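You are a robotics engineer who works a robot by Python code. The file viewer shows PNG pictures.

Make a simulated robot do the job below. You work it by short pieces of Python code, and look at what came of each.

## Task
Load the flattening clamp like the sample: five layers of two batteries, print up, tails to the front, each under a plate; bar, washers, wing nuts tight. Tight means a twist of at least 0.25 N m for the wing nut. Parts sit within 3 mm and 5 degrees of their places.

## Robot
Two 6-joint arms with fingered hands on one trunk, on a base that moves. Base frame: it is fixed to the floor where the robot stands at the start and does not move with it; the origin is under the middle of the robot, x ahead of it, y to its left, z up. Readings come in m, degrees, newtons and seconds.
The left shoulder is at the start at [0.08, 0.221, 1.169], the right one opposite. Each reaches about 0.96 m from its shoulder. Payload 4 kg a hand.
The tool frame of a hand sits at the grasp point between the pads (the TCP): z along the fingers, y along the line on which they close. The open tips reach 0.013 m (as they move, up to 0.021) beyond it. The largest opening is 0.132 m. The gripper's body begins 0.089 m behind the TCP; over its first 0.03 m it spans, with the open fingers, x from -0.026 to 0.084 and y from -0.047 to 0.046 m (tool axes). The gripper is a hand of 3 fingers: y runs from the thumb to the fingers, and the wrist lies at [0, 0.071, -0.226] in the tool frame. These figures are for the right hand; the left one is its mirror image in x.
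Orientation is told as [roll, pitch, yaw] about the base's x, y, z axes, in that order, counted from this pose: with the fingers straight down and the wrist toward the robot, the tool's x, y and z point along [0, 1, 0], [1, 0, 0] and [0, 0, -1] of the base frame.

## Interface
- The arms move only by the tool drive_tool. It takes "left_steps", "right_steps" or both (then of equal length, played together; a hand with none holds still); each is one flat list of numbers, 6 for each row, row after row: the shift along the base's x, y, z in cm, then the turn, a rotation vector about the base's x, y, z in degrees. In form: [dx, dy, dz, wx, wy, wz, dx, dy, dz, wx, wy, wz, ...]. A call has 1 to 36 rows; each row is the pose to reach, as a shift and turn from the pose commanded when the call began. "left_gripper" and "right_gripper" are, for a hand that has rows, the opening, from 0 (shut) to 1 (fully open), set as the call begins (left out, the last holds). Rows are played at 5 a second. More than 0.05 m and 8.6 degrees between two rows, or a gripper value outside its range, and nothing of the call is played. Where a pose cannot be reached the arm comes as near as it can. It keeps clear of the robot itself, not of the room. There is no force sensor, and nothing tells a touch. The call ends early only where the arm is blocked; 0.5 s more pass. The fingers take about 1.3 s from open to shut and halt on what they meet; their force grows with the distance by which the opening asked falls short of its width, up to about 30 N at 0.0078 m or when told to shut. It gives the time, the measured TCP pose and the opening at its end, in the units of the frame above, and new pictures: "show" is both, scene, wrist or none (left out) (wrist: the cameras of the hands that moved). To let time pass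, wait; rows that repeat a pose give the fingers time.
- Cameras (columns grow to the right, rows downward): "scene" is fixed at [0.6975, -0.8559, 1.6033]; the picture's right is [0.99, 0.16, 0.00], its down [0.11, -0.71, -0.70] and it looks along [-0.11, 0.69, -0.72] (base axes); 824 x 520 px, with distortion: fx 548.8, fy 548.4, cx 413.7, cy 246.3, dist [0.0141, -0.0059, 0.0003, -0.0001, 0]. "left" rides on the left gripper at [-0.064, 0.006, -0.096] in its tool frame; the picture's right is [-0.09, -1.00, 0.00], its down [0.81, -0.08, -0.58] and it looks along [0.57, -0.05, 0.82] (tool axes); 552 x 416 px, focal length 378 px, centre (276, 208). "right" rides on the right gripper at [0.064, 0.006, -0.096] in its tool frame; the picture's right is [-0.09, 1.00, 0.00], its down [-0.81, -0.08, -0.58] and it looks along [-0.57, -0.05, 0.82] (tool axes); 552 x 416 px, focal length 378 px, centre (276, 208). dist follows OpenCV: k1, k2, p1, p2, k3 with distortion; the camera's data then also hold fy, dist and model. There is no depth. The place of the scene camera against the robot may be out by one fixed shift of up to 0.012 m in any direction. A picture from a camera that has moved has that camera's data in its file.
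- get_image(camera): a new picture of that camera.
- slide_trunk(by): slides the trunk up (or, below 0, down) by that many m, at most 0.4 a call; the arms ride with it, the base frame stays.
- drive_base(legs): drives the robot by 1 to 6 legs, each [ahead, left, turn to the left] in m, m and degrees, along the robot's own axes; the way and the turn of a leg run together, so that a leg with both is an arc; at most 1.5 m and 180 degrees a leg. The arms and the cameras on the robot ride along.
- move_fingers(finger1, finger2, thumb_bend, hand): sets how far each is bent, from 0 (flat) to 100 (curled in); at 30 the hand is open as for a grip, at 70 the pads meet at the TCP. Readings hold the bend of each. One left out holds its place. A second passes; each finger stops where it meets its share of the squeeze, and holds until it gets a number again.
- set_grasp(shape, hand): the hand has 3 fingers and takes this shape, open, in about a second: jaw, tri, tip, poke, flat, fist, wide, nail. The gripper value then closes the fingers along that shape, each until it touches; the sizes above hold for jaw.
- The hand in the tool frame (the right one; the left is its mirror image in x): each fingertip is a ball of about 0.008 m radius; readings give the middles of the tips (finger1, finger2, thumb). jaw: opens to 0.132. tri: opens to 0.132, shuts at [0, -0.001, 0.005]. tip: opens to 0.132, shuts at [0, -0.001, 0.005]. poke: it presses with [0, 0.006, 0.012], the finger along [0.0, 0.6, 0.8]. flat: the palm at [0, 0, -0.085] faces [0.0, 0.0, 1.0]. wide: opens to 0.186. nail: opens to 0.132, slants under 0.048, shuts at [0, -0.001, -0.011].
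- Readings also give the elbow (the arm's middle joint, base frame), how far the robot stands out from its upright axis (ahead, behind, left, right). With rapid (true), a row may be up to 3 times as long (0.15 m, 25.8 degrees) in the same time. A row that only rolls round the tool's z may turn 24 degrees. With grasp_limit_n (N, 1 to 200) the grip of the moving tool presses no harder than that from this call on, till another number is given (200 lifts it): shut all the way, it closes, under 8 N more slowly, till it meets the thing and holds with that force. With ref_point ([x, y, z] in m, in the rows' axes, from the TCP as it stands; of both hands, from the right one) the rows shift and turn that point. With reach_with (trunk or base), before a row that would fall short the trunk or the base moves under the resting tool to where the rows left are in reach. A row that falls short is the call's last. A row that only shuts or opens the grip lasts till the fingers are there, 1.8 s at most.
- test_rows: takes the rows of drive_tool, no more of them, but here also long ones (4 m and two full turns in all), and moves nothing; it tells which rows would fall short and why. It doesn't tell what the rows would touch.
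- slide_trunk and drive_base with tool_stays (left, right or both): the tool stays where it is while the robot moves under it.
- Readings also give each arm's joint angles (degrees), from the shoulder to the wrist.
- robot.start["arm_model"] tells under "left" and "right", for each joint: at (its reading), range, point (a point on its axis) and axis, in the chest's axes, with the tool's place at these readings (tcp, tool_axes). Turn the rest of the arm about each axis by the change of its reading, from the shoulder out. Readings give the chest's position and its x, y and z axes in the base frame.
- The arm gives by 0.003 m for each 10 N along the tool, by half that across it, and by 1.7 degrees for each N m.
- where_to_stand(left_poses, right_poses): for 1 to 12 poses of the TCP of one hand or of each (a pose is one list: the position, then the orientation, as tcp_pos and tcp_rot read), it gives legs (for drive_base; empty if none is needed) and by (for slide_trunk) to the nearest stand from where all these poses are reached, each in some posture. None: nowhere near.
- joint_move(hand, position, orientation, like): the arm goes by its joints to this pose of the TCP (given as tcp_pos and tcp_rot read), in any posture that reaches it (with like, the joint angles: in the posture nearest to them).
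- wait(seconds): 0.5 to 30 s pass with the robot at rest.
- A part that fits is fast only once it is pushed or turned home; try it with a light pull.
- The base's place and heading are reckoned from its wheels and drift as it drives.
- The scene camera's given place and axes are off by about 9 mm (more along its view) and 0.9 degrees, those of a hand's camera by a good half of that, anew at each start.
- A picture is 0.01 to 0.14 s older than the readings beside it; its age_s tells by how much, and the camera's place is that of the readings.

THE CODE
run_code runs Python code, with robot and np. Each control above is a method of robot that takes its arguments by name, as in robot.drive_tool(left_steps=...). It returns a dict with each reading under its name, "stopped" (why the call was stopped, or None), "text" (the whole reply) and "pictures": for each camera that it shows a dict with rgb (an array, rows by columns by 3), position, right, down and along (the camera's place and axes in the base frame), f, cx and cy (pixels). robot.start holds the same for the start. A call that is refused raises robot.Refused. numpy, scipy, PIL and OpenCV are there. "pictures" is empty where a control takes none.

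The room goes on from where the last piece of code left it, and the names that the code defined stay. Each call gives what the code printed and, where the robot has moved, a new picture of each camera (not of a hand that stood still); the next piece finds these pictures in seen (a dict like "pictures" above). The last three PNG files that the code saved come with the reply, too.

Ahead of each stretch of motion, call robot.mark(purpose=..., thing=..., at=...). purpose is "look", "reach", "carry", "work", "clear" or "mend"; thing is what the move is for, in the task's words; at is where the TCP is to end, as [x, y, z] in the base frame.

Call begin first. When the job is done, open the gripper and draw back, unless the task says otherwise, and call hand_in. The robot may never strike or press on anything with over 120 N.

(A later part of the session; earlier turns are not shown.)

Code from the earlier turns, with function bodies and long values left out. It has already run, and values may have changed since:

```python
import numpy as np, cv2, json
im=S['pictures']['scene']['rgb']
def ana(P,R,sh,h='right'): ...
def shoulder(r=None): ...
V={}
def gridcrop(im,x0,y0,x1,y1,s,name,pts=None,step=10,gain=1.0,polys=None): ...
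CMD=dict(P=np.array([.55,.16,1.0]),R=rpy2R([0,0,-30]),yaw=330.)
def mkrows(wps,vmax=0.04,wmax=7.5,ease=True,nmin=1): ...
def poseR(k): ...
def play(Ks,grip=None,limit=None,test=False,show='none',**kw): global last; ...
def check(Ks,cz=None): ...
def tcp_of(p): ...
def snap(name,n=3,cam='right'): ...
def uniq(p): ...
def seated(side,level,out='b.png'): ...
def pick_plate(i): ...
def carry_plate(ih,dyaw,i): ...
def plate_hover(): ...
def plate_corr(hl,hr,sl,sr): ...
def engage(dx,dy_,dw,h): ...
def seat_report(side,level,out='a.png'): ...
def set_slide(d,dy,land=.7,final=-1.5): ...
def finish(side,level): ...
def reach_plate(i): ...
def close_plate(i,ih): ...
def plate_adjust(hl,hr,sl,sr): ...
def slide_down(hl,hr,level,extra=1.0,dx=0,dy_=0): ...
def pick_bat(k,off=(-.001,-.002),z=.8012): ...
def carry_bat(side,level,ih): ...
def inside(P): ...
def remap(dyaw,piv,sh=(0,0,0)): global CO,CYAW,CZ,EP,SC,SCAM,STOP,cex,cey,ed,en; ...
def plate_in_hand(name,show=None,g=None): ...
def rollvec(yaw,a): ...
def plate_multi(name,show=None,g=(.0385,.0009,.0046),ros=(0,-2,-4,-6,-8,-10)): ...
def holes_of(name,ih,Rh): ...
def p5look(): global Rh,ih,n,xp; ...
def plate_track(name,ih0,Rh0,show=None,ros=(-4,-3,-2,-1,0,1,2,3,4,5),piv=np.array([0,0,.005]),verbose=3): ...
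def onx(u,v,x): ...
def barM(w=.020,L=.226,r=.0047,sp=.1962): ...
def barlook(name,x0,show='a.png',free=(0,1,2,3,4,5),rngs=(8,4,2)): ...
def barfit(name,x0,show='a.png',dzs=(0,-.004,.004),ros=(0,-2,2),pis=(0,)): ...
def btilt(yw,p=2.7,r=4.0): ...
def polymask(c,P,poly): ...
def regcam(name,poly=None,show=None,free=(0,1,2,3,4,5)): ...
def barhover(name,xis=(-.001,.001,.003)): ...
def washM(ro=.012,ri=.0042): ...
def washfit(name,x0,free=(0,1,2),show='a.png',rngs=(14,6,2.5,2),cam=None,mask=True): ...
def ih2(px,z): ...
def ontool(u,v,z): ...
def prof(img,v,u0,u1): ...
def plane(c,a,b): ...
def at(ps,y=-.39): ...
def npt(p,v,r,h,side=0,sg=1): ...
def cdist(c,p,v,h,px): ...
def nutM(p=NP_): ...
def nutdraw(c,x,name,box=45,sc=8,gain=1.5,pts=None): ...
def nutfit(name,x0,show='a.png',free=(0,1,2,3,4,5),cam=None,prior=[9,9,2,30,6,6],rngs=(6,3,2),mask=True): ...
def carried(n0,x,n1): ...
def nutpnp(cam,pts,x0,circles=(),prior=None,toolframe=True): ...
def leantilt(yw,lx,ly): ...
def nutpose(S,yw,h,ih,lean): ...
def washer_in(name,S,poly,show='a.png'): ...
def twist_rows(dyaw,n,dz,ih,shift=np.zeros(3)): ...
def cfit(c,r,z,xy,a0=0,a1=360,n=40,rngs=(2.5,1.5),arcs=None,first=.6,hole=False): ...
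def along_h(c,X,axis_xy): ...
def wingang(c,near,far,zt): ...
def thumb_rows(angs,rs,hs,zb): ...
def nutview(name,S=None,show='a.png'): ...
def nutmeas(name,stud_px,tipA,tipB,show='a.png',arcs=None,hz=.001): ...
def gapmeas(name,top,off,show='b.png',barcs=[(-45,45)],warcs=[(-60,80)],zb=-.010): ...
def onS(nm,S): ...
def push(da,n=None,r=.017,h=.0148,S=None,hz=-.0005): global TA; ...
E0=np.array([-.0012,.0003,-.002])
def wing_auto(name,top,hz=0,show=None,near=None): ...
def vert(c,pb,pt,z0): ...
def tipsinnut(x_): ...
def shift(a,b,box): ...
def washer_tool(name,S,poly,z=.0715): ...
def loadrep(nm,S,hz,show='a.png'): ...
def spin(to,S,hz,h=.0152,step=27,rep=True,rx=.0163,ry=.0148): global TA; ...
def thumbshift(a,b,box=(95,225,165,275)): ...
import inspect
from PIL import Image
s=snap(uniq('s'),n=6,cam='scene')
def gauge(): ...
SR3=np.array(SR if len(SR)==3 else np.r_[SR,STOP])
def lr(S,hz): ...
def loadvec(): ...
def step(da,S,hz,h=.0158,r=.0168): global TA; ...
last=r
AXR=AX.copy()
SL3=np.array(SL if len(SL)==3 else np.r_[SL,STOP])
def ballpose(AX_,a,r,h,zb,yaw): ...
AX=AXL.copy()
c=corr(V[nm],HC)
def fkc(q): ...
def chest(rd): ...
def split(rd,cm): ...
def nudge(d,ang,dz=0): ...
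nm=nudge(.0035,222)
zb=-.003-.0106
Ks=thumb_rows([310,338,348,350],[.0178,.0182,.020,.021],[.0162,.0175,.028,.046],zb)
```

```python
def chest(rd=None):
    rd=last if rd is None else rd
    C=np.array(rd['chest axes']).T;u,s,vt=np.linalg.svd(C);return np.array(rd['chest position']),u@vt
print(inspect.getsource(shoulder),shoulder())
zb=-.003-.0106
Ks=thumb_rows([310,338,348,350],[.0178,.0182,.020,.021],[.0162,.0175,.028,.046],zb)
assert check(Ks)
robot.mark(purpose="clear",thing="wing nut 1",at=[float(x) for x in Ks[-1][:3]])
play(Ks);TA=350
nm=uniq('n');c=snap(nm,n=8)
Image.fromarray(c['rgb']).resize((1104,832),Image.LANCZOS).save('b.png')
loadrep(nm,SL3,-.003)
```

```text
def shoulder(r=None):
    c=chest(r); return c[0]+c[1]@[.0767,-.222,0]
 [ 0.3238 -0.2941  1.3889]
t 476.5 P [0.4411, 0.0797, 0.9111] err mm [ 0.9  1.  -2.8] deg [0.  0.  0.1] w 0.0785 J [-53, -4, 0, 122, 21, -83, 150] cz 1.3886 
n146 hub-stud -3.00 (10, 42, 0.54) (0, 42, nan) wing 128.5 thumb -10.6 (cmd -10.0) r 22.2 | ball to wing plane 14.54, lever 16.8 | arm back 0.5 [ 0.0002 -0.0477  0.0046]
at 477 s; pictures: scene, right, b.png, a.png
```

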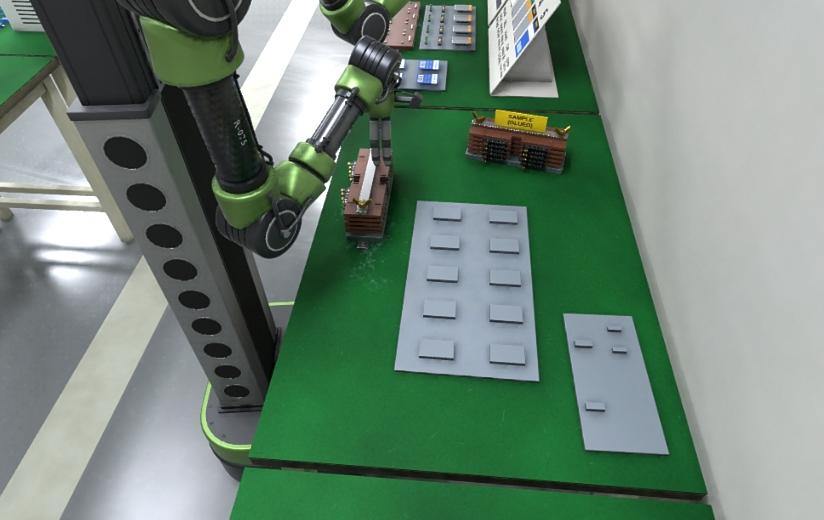

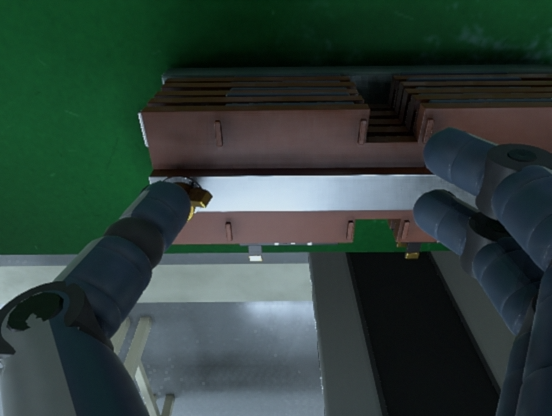

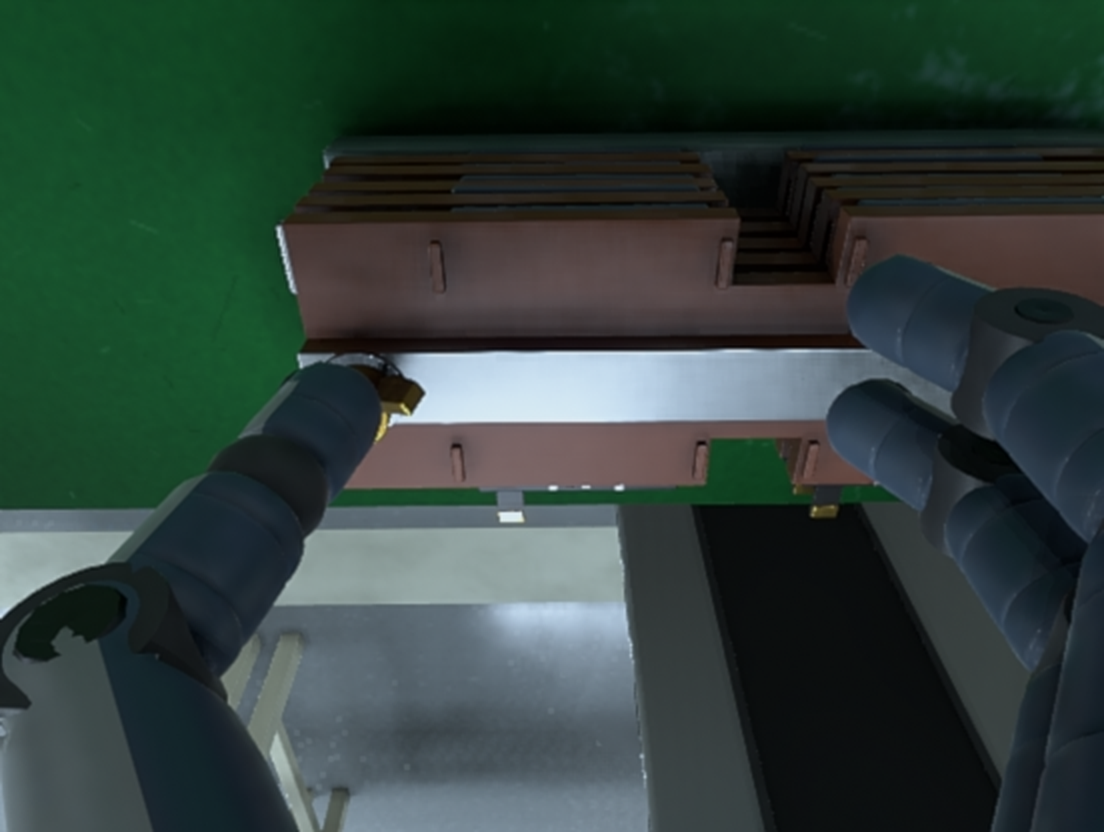

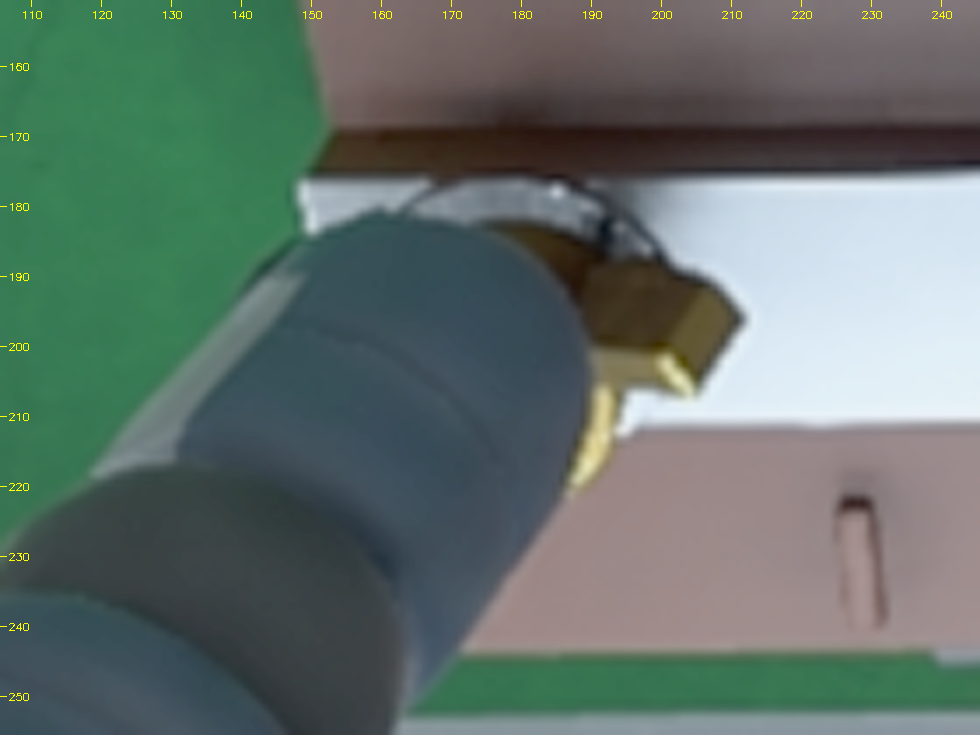

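```python
zb=-.0028-.0106
G=ballpose(AXR,60,.020,.044,zb,283)
mid=(CMD['P']+G[:3])/2+[0,0,.006]
K2=mkrows([(mid,281.5),(G[:3],283)],vmax=.04)
K3=np.array([ballpose(AXR,a,r,h,zb,283) for a,r,h in [(60,.020,.031),(57,.019,.019),(42,.0176,.016),(20,.0172,.016),(2,.0172,.016)]])
Ks=np.vstack([K2,K3]);assert check(Ks)
robot.mark(purpose="reach",thing="wing nut 2",at=[float(x) for x in Ks[-1][:3]])
play(Ks);AX=AXR.copy();TA=2
nm,w=lr(SR3,-.0028)
ea,era,sw,res,J,dc=split(V[nm]['rd'],CMD);print((ea*1e3).round(1),np.degrees(era).round(2),(dc*1e3).round(1))
```

```text
t 479.4 P [0.4559, -0.1081, 0.8827] err mm [-0.3  3.9 -0.4] deg [-0.02  0.1   0.1 ] w 0.0839 J [-25, -29, 0, 136, 36, -88, 120] cz 1.3872 
t147 hub-stud -2.67 (28, 42, 0.28) (35, 42, 0.46) wing 4.5 thumb 29.7 (cmd 2.0) r 16.9 | ball to wing plane 7.21, lever 15.3 | arm back 3.6 [ 0.     -0.0547  0.004 ]
   gauge: thumb 2 rot err [-0.02  0.1   0.1 ] pos err [-0.3  3.9 -0.4] thumb [0.0, -0.0547, 0.004] [46.0, 46.0, 44.0]
[-2.5  2.6  0.4] [ 0.12  0.08 -0.04] [-0.1 -0.1 -1.3]
at 479 s; pictures: scene, right, a.png
```

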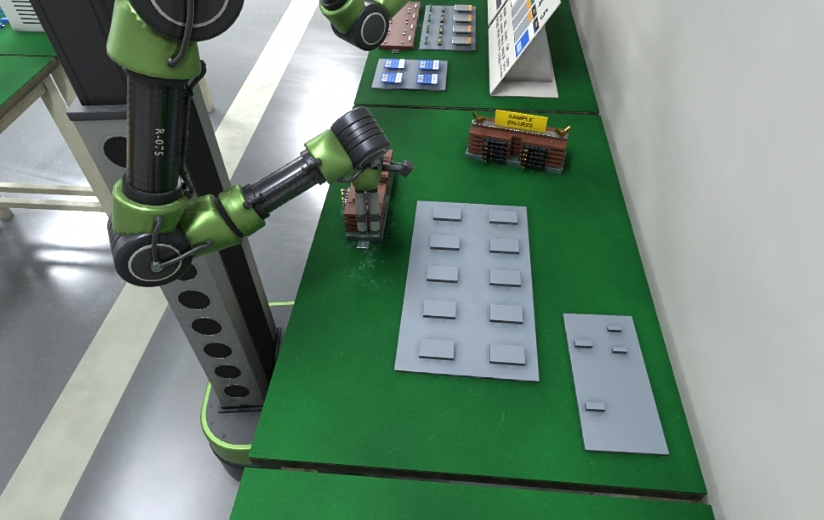

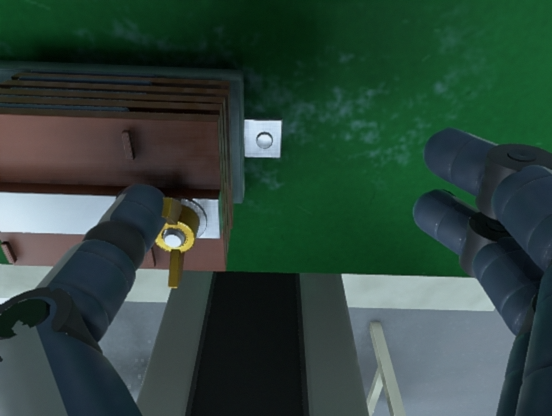

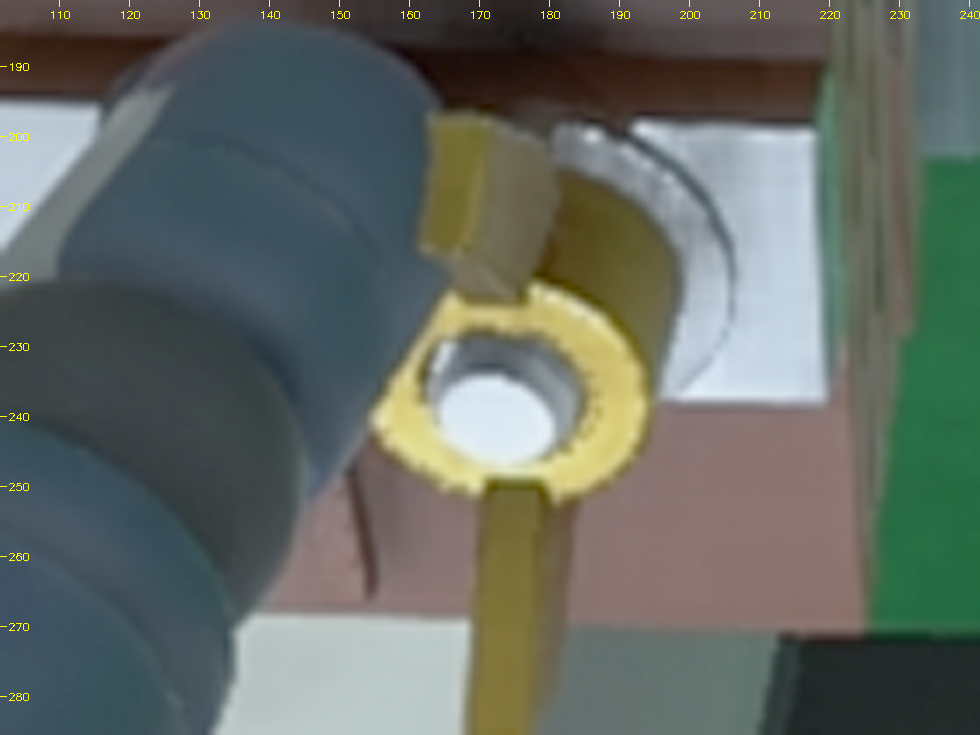

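```python
robot.mark(purpose="work",thing="wing nut 2",at=[0.456,-0.111,0.882])
d=np.array([np.cos(np.radians(273)),np.sin(np.radians(273)),0])
play(np.array([np.r_[CMD['P']+d*s,CMD['yaw'],0,0] for s in (.005,.008)]))
nm,w=lr(SR3,-.0028)
ea,era,sw,res,J,dc=split(V[nm]['rd'],CMD);print((ea*1e3).round(1),np.degrees(era).round(2),(dc*1e3).round(1))
```

```text
t 480.5 P [0.4561, -0.1115, 0.8828] err mm [-0.5  8.5 -0.3] deg [ 0.17  0.14 -0.2 ] w 0.0861 J [-23, -29, 0, 137, 36, -89, 119] cz 1.3878 
t148 hub-stud -2.74 (26, 42, 0.19) (35, 42, 0.42) wing 5.0 thumb 25.3 (cmd -22.8) r 16.7 | ball to wing plane 5.78, lever 15.6 | arm back 8.9 [-0.0003 -0.0564  0.0037]
   gauge: thumb 2 rot err [ 0.17  0.14 -0.2 ] pos err [-0.5  8.5 -0.3] thumb [-0.0003, -0.0564, 0.0037] [46.0, 46.0, 42.0]
[-3.   5.7  0.8] [ 0.38  0.07 -0.18] [ 0.4  3.  -0.7]
at 481 s; pictures: scene, a.png
```

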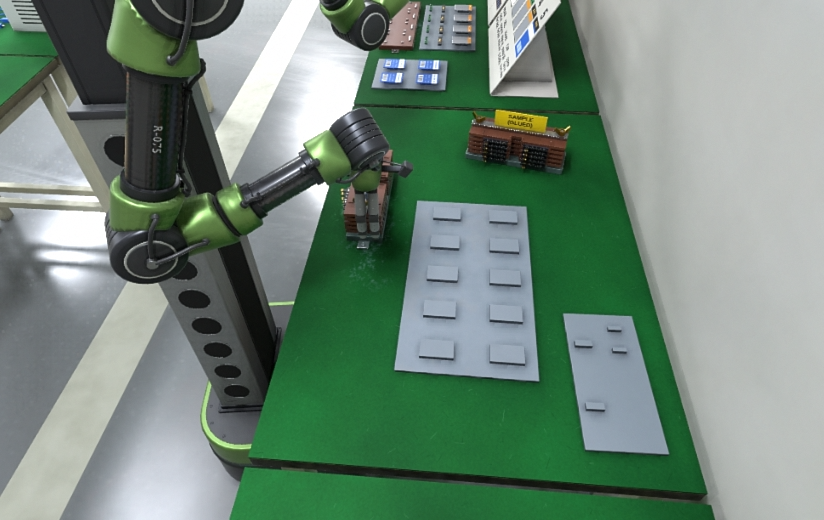

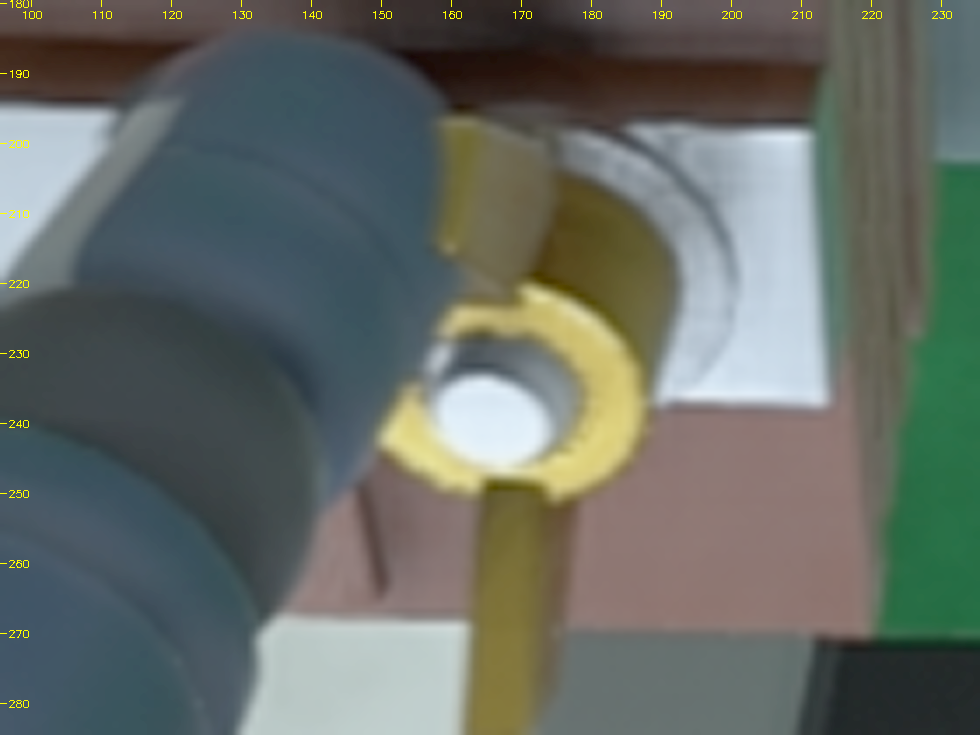

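```python
P0=CMD['P'].copy()
goal=np.array([0.485,-0.005,1.045])
Ks=mkrows([(P0+[0,.014,.004],283),(P0+[.002,.022,.045],283),(P0+[.015,.055,.11],281),(goal,278)],vmax=.035)
print(Ks.round(4));print(check(Ks));play(Ks,test=True)
```

```text
[[  0.4566  -0.1051   0.8884 283.       0.       0.    ]
 [  0.4581  -0.0995   0.9204 283.       0.       0.    ]
 [  0.4618  -0.0896   0.9512 282.6506   0.       0.    ]
 [  0.4683  -0.0744   0.9794 281.5982   0.       0.    ]
 [  0.4744  -0.0552   1.005  280.4693   0.       0.    ]
 [  0.4798  -0.0317   1.0269 279.2795   0.       0.    ]
 [  0.4835  -0.0133   1.04   278.3925   0.       0.    ]
 [  0.485   -0.005    1.045  278.       0.       0.    ]]
J6 [ 90.  94.  99. 103. 107. 110. 111. 112.] J7 [121. 125. 131. 137. 143. 148. 152. 153.]
False
every row is in reach
right fingertips at the last pose, as now bent (base frame): [[0.503, -0.05, 1.038], [0.479, -0.052, 1.038], [0.476, 0.052, 1.039]]
at 481 s; pictures: scene
```

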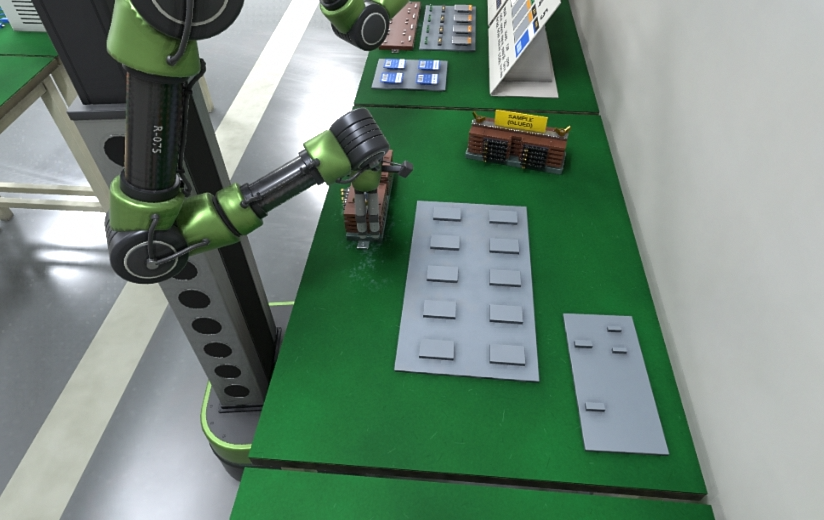

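```python
goal=np.array([0.480,0.0,1.015])
sv=dict(CMD);k0=np.r_[P0+[0,.011,.001],283,0,0];CMD.update(P=k0[:3].copy())
K2=mkrows([(P0+[.002,.020,.045],283),(P0+[.012,.055,.10],281),(goal,278)],vmax=.035);CMD.update(sv)
Ks=np.vstack([k0,K2]);print(Ks.round(4));assert check(Ks)
robot.mark(purpose="clear",thing="flattening clamp",at=[float(x) for x in goal])
play(Ks,grip=1.0)
c=snap('final',n=10);s=snap('final_s',n=10,cam='scene')
im=np.clip(c['rgb'].astype(float)*1.5,0,255).astype(np.uint8)
Image.fromarray(im).resize((1380,1040),Image.LANCZOS).save('a.png')
gridcrop(s['rgb'],320,95,590,260,5,'b.png',gain=1.3)
```

```text
[[  0.4566  -0.109    0.8841 283.       0.       0.    ]
 [  0.457   -0.1069   0.9009 283.       0.       0.    ]
 [  0.4591  -0.0981   0.9334 282.9728   0.       0.    ]
 [  0.4638  -0.0826   0.9629 282.0875   0.       0.    ]
 [  0.4697  -0.0601   0.9872 280.7472   0.       0.    ]
 [  0.475   -0.0316   1.0045 279.3975   0.       0.    ]
 [  0.4785  -0.0097   1.0126 278.4238   0.       0.    ]
 [  0.48    -0.       1.015  278.       0.       0.    ]]
J6 [ 89.  92.  97. 101. 104. 105. 106. 106.] J7 [120. 122. 127. 134. 140. 146. 149. 150.]
Traceback (most recent call last):
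  File "code238", line 4, in <module>
    Ks=np.vstack([k0,K2]);print(Ks.round(4));assert check(Ks)
                                                    ~~~~~^^^^
AssertionError
at 481 s; pictures: none, as the robot has not moved
```

```python
for k in Ks: print(ana(k[:3],poseR(k),shoulder()).round(1))
play(Ks,test=True)
```

```text
[ 36.8 136.7  36.   89.4 119.5]
[ 37.3 139.   35.9  91.8 121.8]
[ 38.9 142.7  35.6  96.6 127.1]
[ 41.5 144.9  34.7 100.7 133.7]
[ 44.9 145.2  33.2 103.7 140.4]
[ 48.8 143.6  31.  105.4 146.1]
[ 51.5 141.5  29.2 105.6 149.2]
[ 52.6 140.4  28.4 105.5 150.3]
every row is in reach
right fingertips at the last pose, as now bent (base frame): [[0.498, -0.045, 1.008], [0.474, -0.047, 1.008], [0.471, 0.057, 1.009]]
at 481 s; pictures: scene
```

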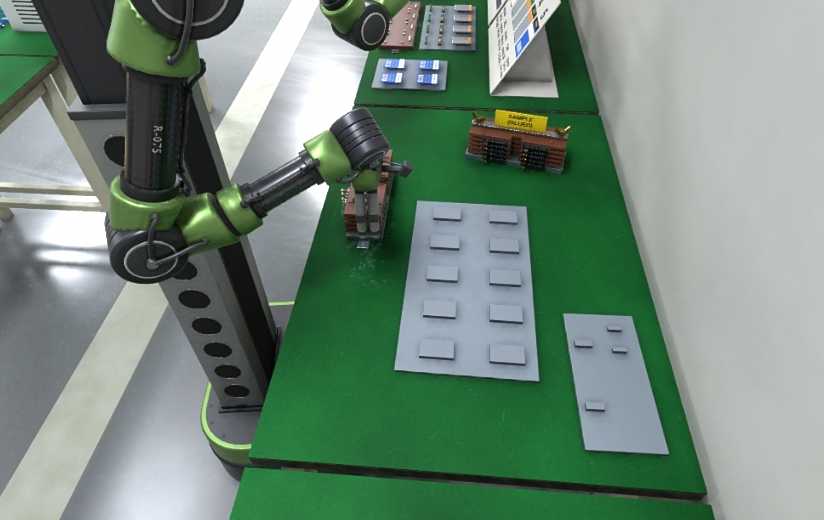

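```python
goal=np.array([0.485,0.005,1.025])
sv=dict(CMD);k0=np.r_[P0+[0,.011,.001],283,0,0];CMD.update(P=k0[:3].copy())
K2=mkrows([(P0+[.003,.022,.045],283),(P0+[.018,.068,.10],281),(goal,278)],vmax=.035);CMD.update(sv)
Ks=np.vstack([k0,K2]);assert check(Ks)
robot.mark(purpose="clear",thing="flattening clamp",at=[float(x) for x in goal])
play(Ks,grip=1.0)
c=snap('final',n=10);s=snap('final_s',n=10,cam='scene')
im=np.clip(c['rgb'].astype(float)*1.5,0,255).astype(np.uint8)
Image.fromarray(im).resize((1380,1040),Image.LANCZOS).save('a.png')
gridcrop(s['rgb'],320,95,590,260,5,'b.png',gain=1.3)
```

```text
t 483.4 P [0.484, 0.0053, 1.0217] err mm [-1.   0.3 -3.3] deg [-0.01  0.1  -0.  ] w 0.1319 J [-40, 0, 0, 140, 28, -106, 151] cz 1.3884
at 483 s; pictures: scene, right, a.png, b.png
```

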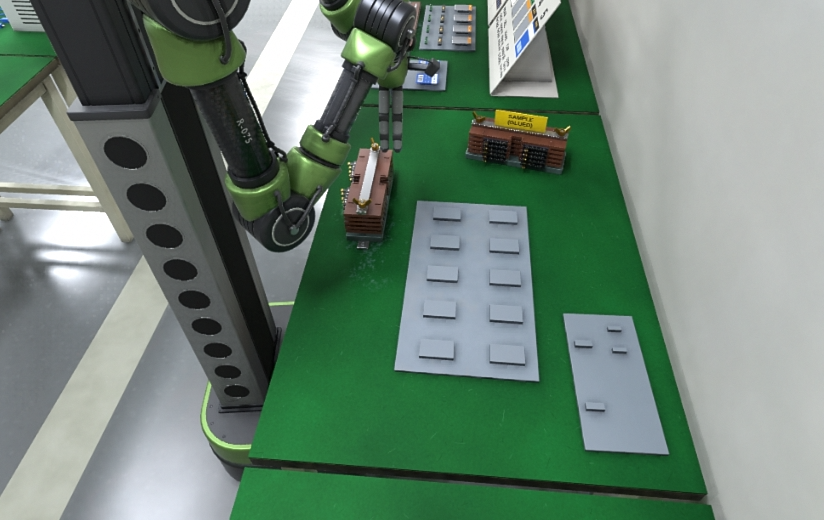

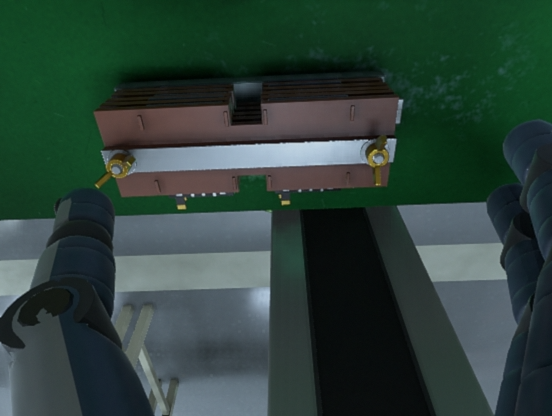

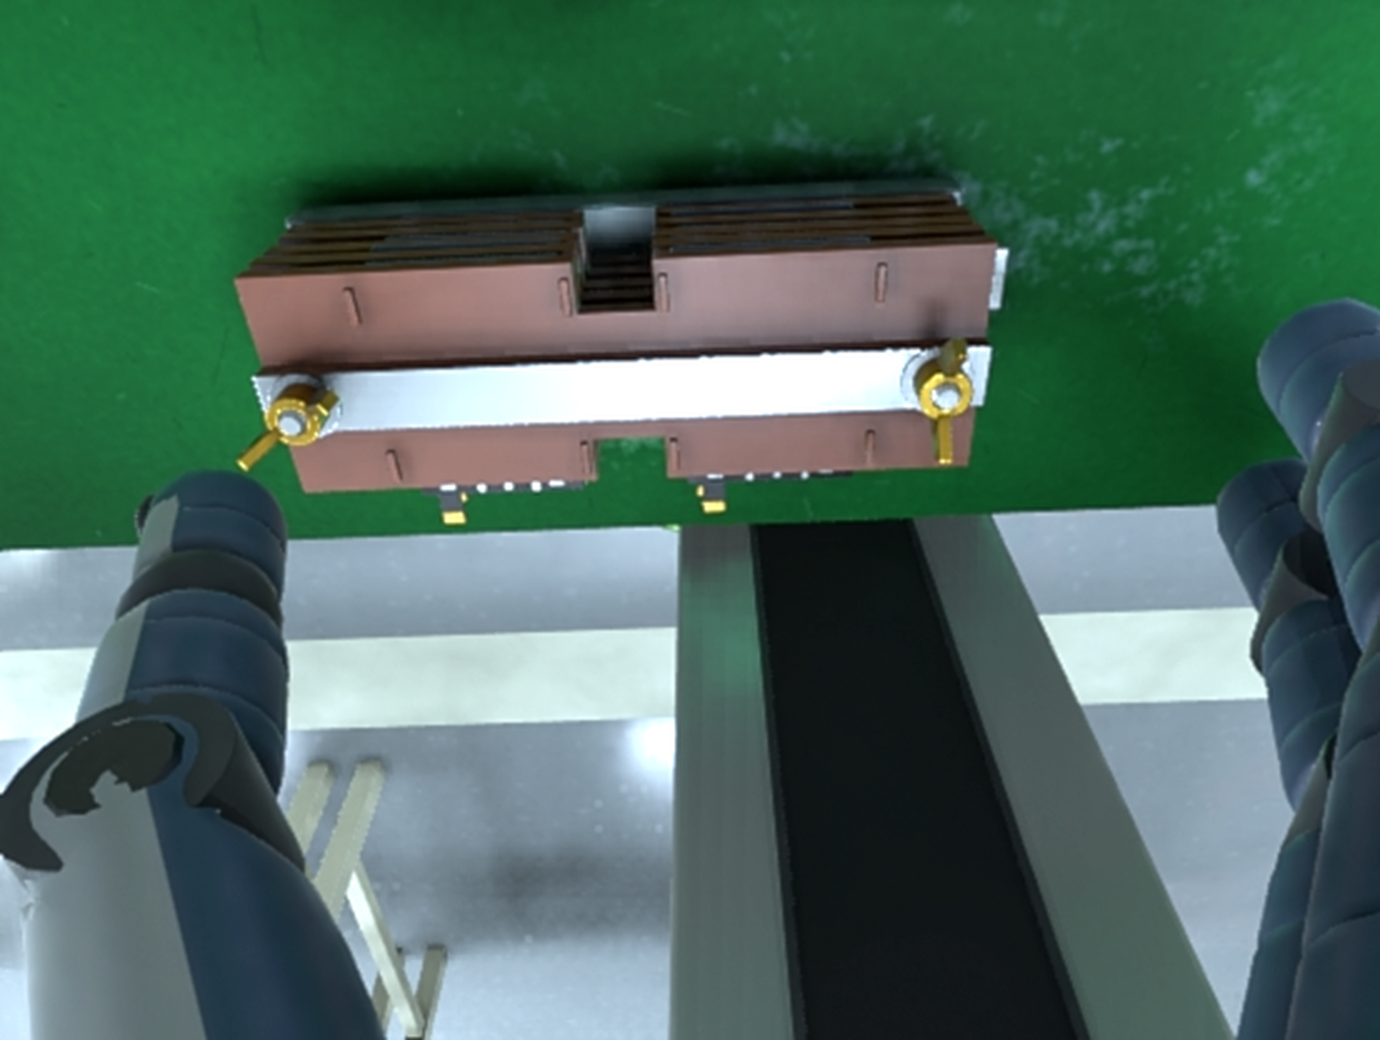

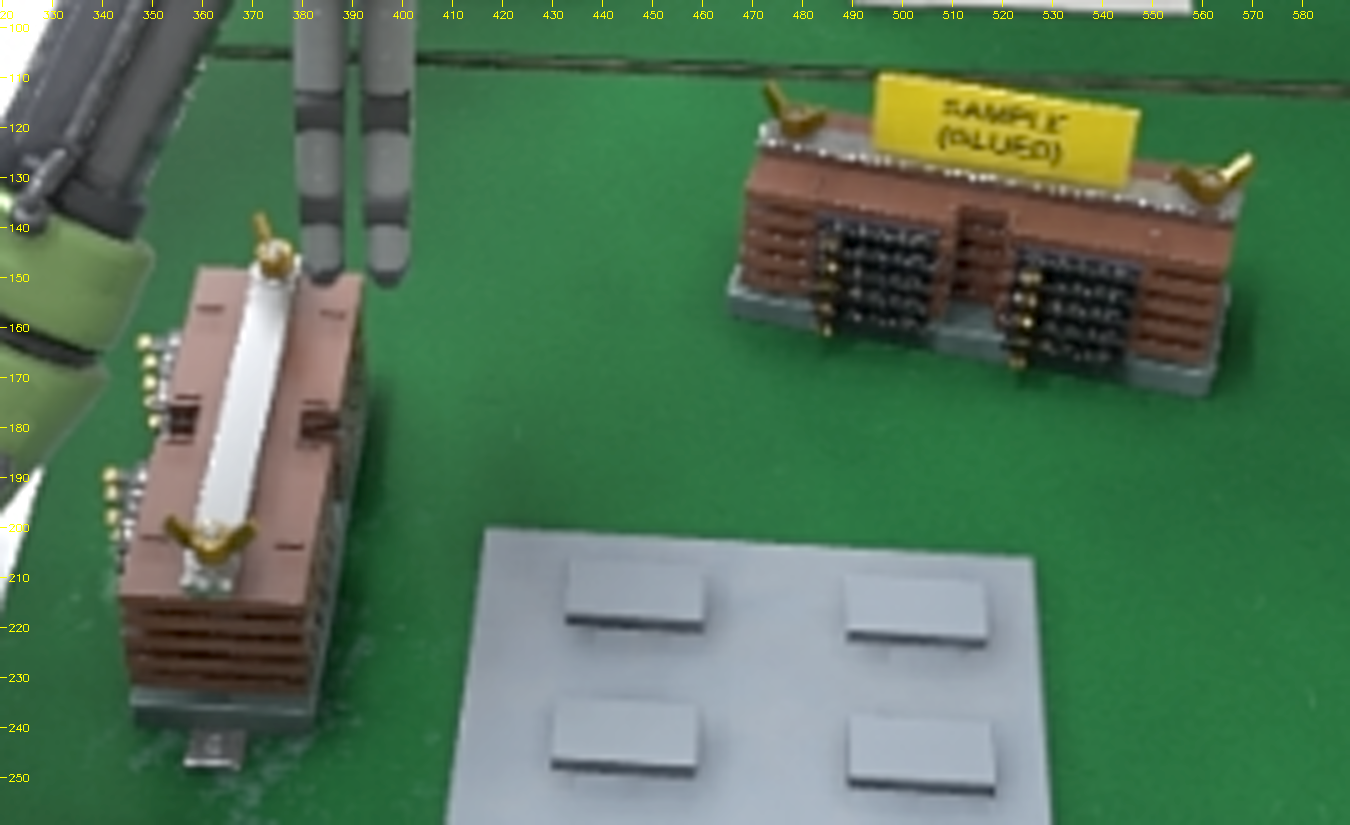

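```python
c=snap('final2',n=24)
im=(255*np.clip(c['rgb'][65:135,85:410].astype(float)/255*3.0,0,1)**.7).astype(np.uint8)
top=Image.fromarray(im[:,:165]).resize((1320,560),Image.LANCZOS);bot=Image.fromarray(im[:,160:]).resize((1320,560),Image.LANCZOS)
W=Image.new('RGB',(1320,1120));W.paste(top,(0,0));W.paste(bot,(0,560));W.save('a.png')
s=snap('final_s2',n=24,cam='scene')
gridcrop(s['rgb'],330,130,405,255,9,'b.png',gain=1.4)
for S,nmn in((SL3,'left'),(SR3,'right')):
    try: loadrep('final2',S,-.0028,show=None)
    except Exception as e: print(e)
```

```text
final2 hub-stud -2.58 (34, 42, 0.28) (42, 42, 0.14) wing 126.5 thumb -38.5 (cmd 67.0) r 81.1 | ball to wing plane 20.96, lever 78.4 | arm back -1.9 [-0.0001 -0.075   0.0041]
final2 hub-stud -2.65 (35, 42, 0.26) (36, 42, 0.32) wing 5.5 thumb 72.9 (cmd 67.0) r 151.4 | ball to wing plane 139.76, lever 58.1 | arm back -0.0 [-0.0001 -0.075   0.0041]
at 483 s; pictures: a.png, b.png
```

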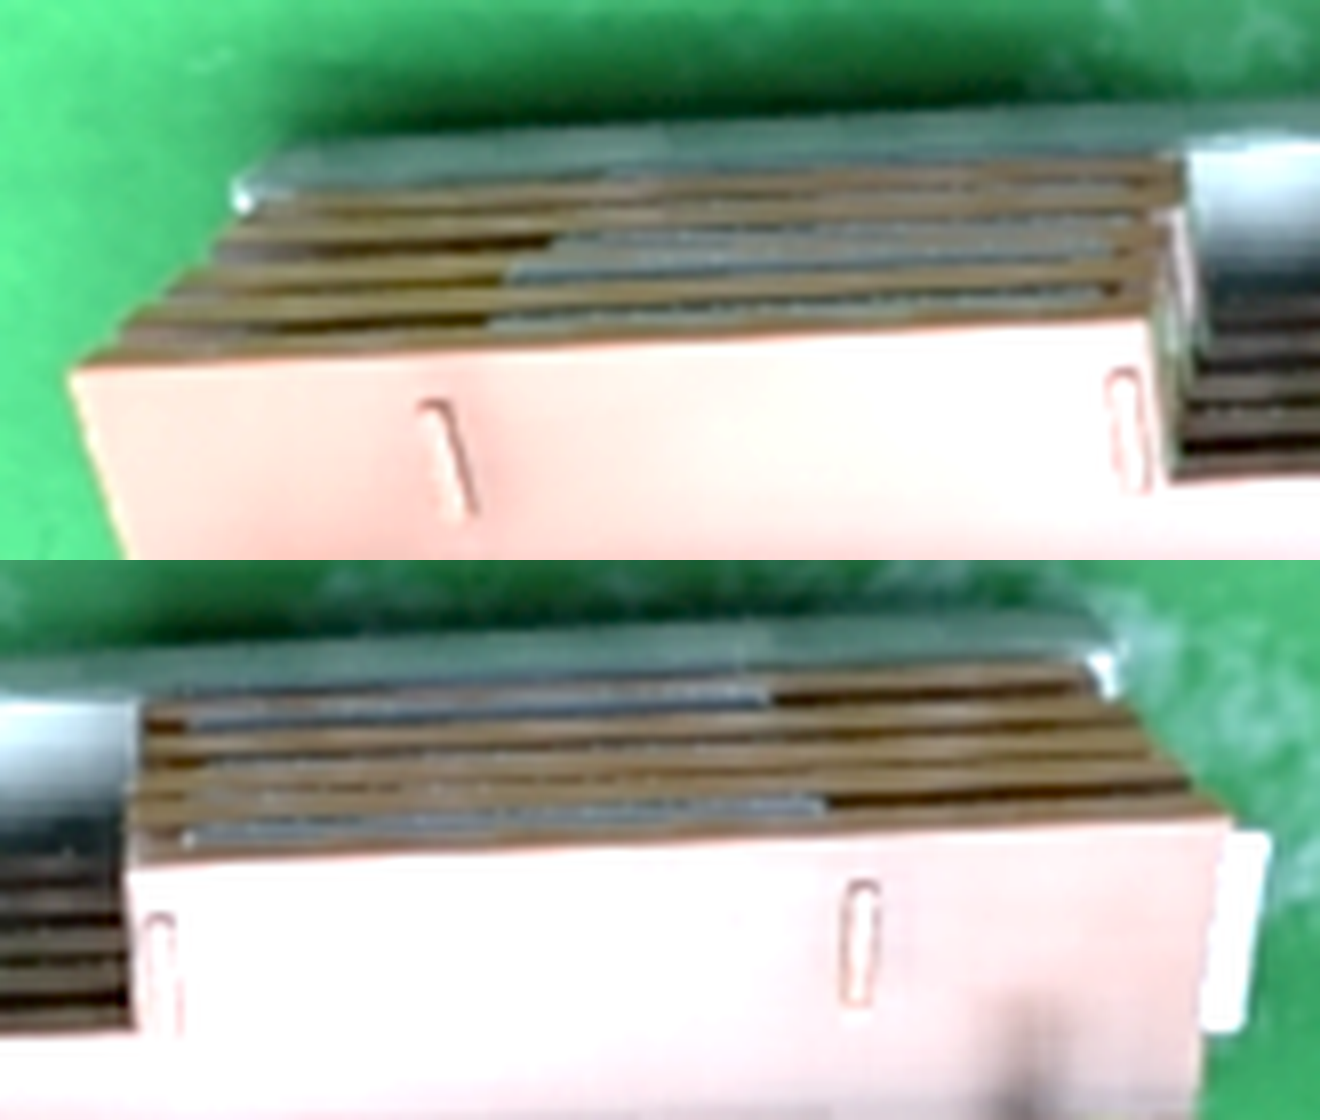

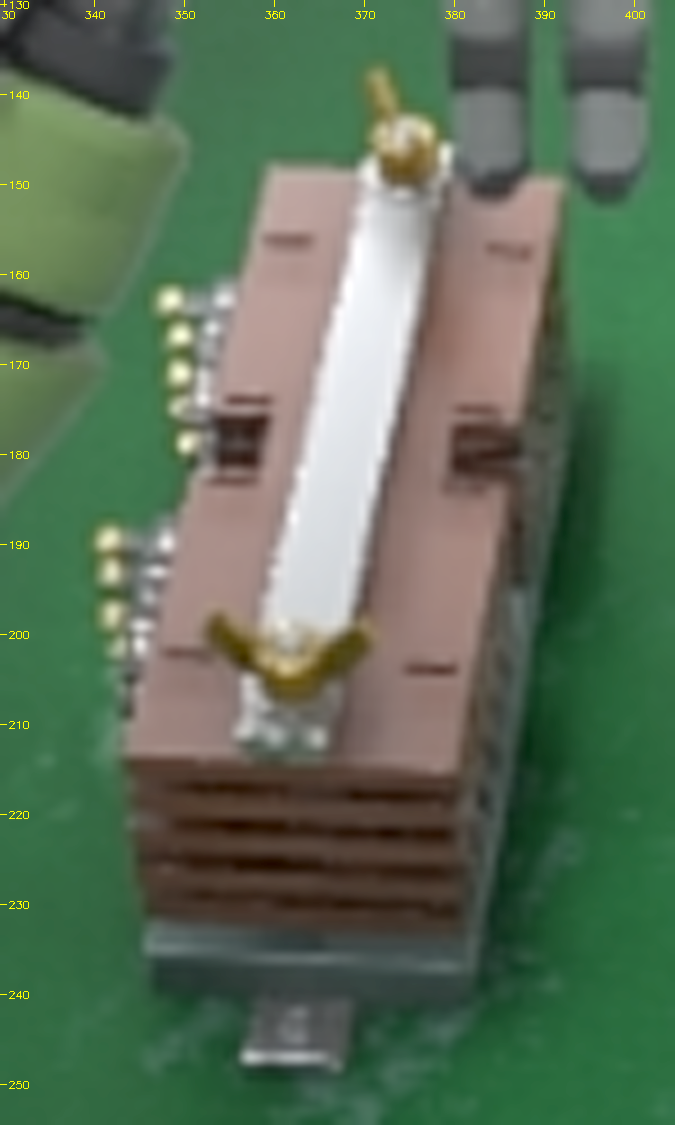

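```python
ks=[(k,v['rd']['t'] if 'rd' in v else None) for k,v in V.items() if v['rgb'].shape[1]==824]
print(ks)
print([(k,v['rd']['t']) for k,v in V.items() if v['rgb'].shape[1]!=824 and 'rd' in v][:140])
```

```text
[('S', None), ('sE', 27.8), ('s2', 45.0), ('s3', 58.9), ('s4', 61.5), ('s5', 63.7), ('s9', 94.0), ('s13', 104.9), ('s15', 104.9), ('s17', 106.3), ('s19', 108.0), ('s37', 148.6), ('s39', 149.4), ('s41', 151.1), ('s59', 193.6), ('s61', 195.5), ('s80', 240.4), ('s85', 251.6), ('s97', 279.0), ('s99', 279.9), ('s101', 281.6), ('s_pl5', 285.2), ('s_hw', 285.2), ('s_b7', 303.5), ('s_b10', 316.0), ('s_b11', 317.0), ('s_b12', 318.9), ('s_b13', 322.6), ('s_hw2', 322.6), ('s_w1e', 339.4), ('s_n1e', 374.8), ('s_t116', 405.7), ('s_t119', 443.8), ('s_t128', 457.2), ('s130', 457.2), ('final_s', 483.4), ('final_s2', 483.4)]
[('A', 14.9), ('B', 18.0), ('C', 20.2), ('D', 24.9), ('D2', 24.9), ('E0', 26.4), ('E1', 27.3), ('E2', 27.8), ('E3', 29.3), ('F', 31.8), ('F1', 33.0), ('F2', 35.5), ('G0', 37.7), ('G1', 39.3), ('H', 41.2), ('H1', 42.2), ('H2', 45.0), ('P1', 49.9), ('P2', 51.6), ('P3', 53.4), ('P4', 55.1), ('P5', 58.9), ('P6', 61.5), ('P7', 63.7), ('P8', 66.6), ('g11', 70.5), ('h', 80.5), ('st11', 77.0), ('x1', 77.0), ('x2', 78.4), ('h1', 81.6), ('st2', 84.0), ('g3', 86.4), ('g4', 87.9), ('h5', 90.2), ('h6', 90.2), ('h7', 91.6), ('st8', 94.0), ('p10', 98.4), ('p11', 100.4), ('p12', 104.9), ('p14', 104.9), ('p16', 106.3), ('p18', 108.0), ('p20', 109.9), ('q21', 112.9), ('g22', 115.9), ('g23', 117.3), ('h24', 120.7), ('h25', 121.2), ('h26', 122.6), ('st27', 125.2), ('g28', 128.1), ('g29', 129.6), ('h30', 132.1), ('h31', 133.4), ('h32', 134.5), ('st33', 137.0), ('p34', 141.8), ('p35', 143.5), ('p36', 148.6), ('p38', 149.4), ('p40', 151.1), ('p42', 151.1), ('p43', 152.4), ('p44',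 153.8), ('q45', 156.1), ('g46', 159.6), ('g47', 161.2), ('h48', 164.8), ('h49', 166.2), ('st50', 168.7), ('g51', 172.7), ('g52', 174.3), ('h53', 177.4), ('h54', 178.8), ('st55', 181.6), ('p56', 186.5), ('p57', 188.6), ('p58', 193.6), ('p60', 195.5), ('p62', 197.0), ('q63', 199.4), ('g64', 203.0), ('g65', 204.9), ('h66', 209.3), ('h67', 210.9), ('st68', 213.2), ('g69', 217.0), ('g70', 218.3), ('h71', 221.7), ('h72', 223.4), ('st73', 225.8), ('p74', 230.0), ('p75', 231.6), ('p76', 234.0), ('p77', 234.0), ('p78', 236.1), ('n79', 240.4), ('p81', 244.0), ('p82', 245.1), ('p83', 247.4), ('n84', 250.7), ('n86', 257.0), ('p87', 259.1), ('p88', 260.4), ('p89', 261.0), ('p90', 263.1), ('p91', 266.1), ('p92', 268.4), ('p93', 270.6), ('p94', 272.1), ('p95', 275.6), ('p96', 279.0), ('p98', 279.9), ('p100', 281.6), ('pl5', 285.2), ('b1', 294.5), ('b2', 295.7), ('b3', 297.2), ('b4', 298.1), ('b5', 300.3), ('b6', 302.1), ('b7', 303.5), ('b8', 306.1), ('b9', 307.6), ('b10', 316.0), ('b11', 317.0), ('b12', 318.9), ('b13', 322.6), ('w1a', 330.4), ('w1b', 332.1), ('w1c', 333.5), ('w1d', 334.9), ('w1e', 339.4), ('w1f', 340.3), ('w1g', 341.9), ('w1h', 344.5), ('w2a', 348.9), ('w2b', 350.3)]
at 483 s; pictures: none, as the robot has not moved
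```

```python
names=['s2','s9','s_pl5','s_hw2','s_t119','final_s2']
W=Image.new('RGB',(6*240,12*70))
for i,k in enumerate(names):
    im=np.clip(V[k]['rgb'][152:222,336:356].astype(float)*1.3,0,255).astype(np.uint8)
    W.paste(Image.fromarray(im).resize((240,840),Image.BICUBIC),(i*240,0))
W.save('a.png')
for k in names:
    a=V[k]['rgb'].astype(float);y=(a[...,0]-a[...,2])[201:211,340:348];print(k);print(y.round(0).astype(int))
```

```text
s2
[[-19 -18 -18 -16 -16 -15 -15 -16]
 [-19 -18 -16 -14 -12 -13 -14 -16]
 [-17 -15 -10  -2   1  -3  -9 -13]
 [-17 -12   1  15  22  14   0  -9]
 [-15  -9   8  28  35  24   6  -3]
 [-14 -10   3  20  27  17   3  -4]
 [-14 -12  -6   2   6   1  -5  -6]
 [-14 -14 -12  -9  -7  -9 -10  -9]
 [-14 -14 -15 -13 -13 -12 -12  -9]
 [-14 -15 -15 -14 -14 -13 -10  -8]]
s9
[[-11  -1  20  39  38  17  -1  -7]
 [-11   1  22  38  35  15   0  -6]
 [-11  -4  11  25  25  12  -1  -6]
 [-14  -8   6  22  28  16   2  -5]
 [-13  -9   6  26  35  23   6  -3]
 [-14 -10   2  19  26  17   3  -5]
 [-13 -12  -5   3   6   2  -4  -6]
 [-14 -12 -12 -10  -8  -9  -8  -7]
 [-14 -14 -14 -14 -13 -12  -9  -6]
 [-14 -14 -14 -14 -14 -12  -8  -5]]
s_pl5
[[ -8  -1  10  15  10   7  14  22]
 [ -9  -3   9  14   9   8  15  24]
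 [-10  -5   2   5   5   8  17  26]
 [-11 -10  -4   1   2   9  19  27]
 [-12 -10  -5   0   3  11  21  28]
 [-12 -12  -7  -2   5  15  24  29]
 [-11 -11  -9  -3   7  18  26  30]
 [-12 -11  -9  -1  11  21  28  29]
 [-12 -11  -8   1  14  25  29  30]
 [-11 -12  -9   3  16  25  29  29]]
s_hw2
[[ -9  -1  10  17  12   8  13  21]
 [-10  -2   9  15  11   9  16  23]
 [-11  -7   1   6   6   9  18  26]
 [-11  -9  -4   0   4  11  20  28]
 [-12 -10  -6   0   5  13  22  28]
 [-11 -10  -7  -1   6  15  24  28]
 [-11 -11  -8  -2   8  19  26  29]
 [-11 -12  -9  -1  11  22  27  27]
 [-11 -12  -9   1  14  23  27  27]
 [-11 -12  -9   0  15  23  26  27]]
s_t119
[[-10  -7  -4  -2  -2  -1  -2  -1]
 [-11  -7  -4  -2  -1  -1  -1  -1]
 [-11  -8  -5  -3  -2  -2  -1   0]
 [-12  -8  -5  -3  -1  -1  -1  -1]
 [-11  -8  -5  -3  -2  -2  -2  -2]
 [-12  -9  -5  -3  -3  -1  -1  -2]
 [-12  -8  -6  -3  -2  -2  -2  -1]
 [-12  -9  -6  -3  -2  -1  -2  -1]
 [-12 -10  -6  -3  -2  -2  -2  -1]
 [-12 -11  -7  -4  -2  -2  -1  -2]]
final_s2
[[ -9   0  14  19  13   8  13  25]
 [-10  -2  10  16  11   9  16  25]
 [-13  -8   1   6   6  10  19  28]
 [-13 -12  -7  -1   3  12  23  29]
 [-14 -13  -8  -1   6  15  24  31]
 [-14 -12  -7   0   9  19  28  32]
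 [-13 -12  -9  -1  11  22  29  33]
 [-13 -13 -10  -1  11  24  31  34]
 [-14 -14 -10  -1  14  26  32  33]
 [-14 -14 -10   1  17  28  32  33]]
at 483 s; pictures: a.png
```

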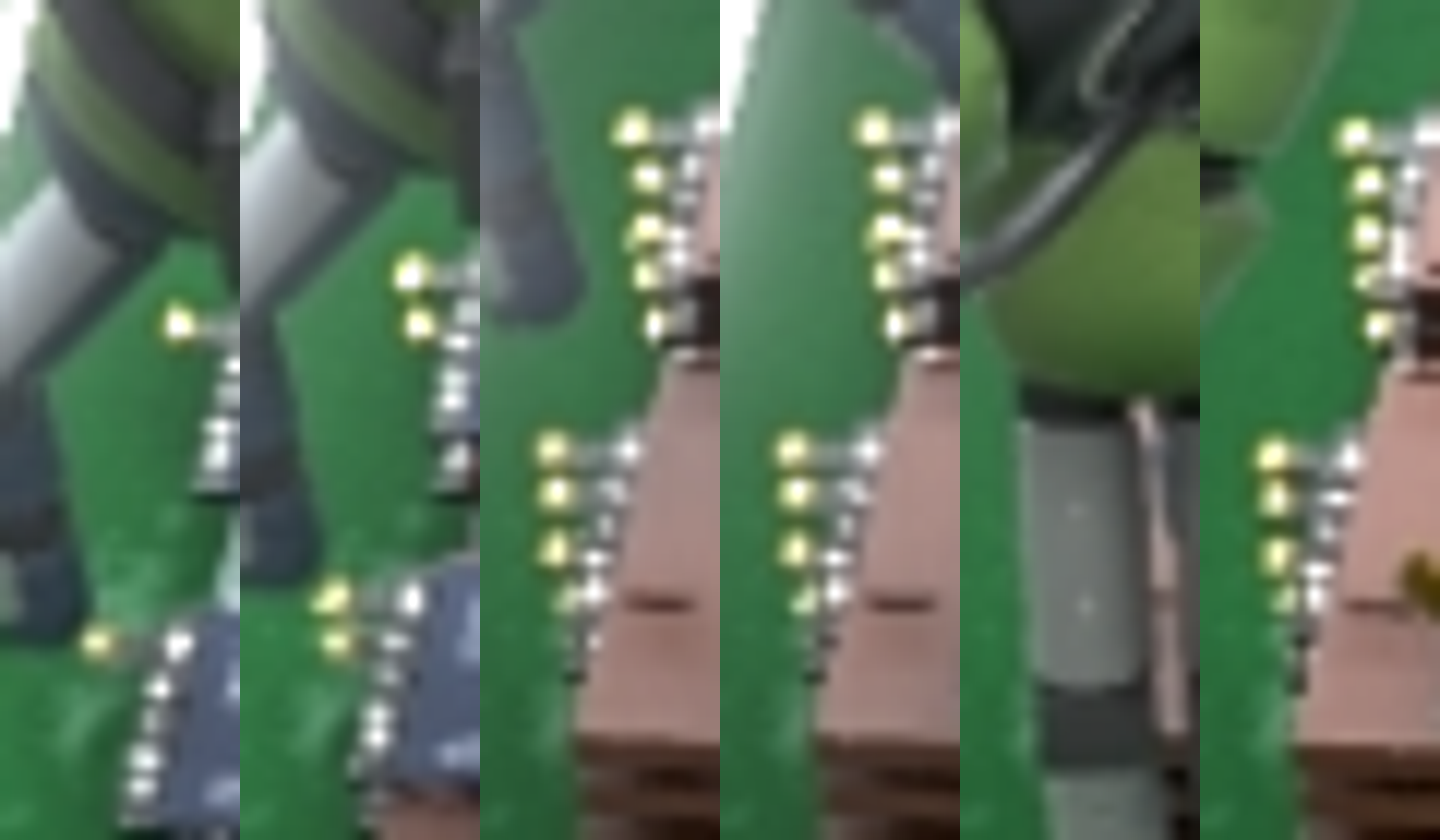

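Request:
hand_in()

```text
Handed in.
```

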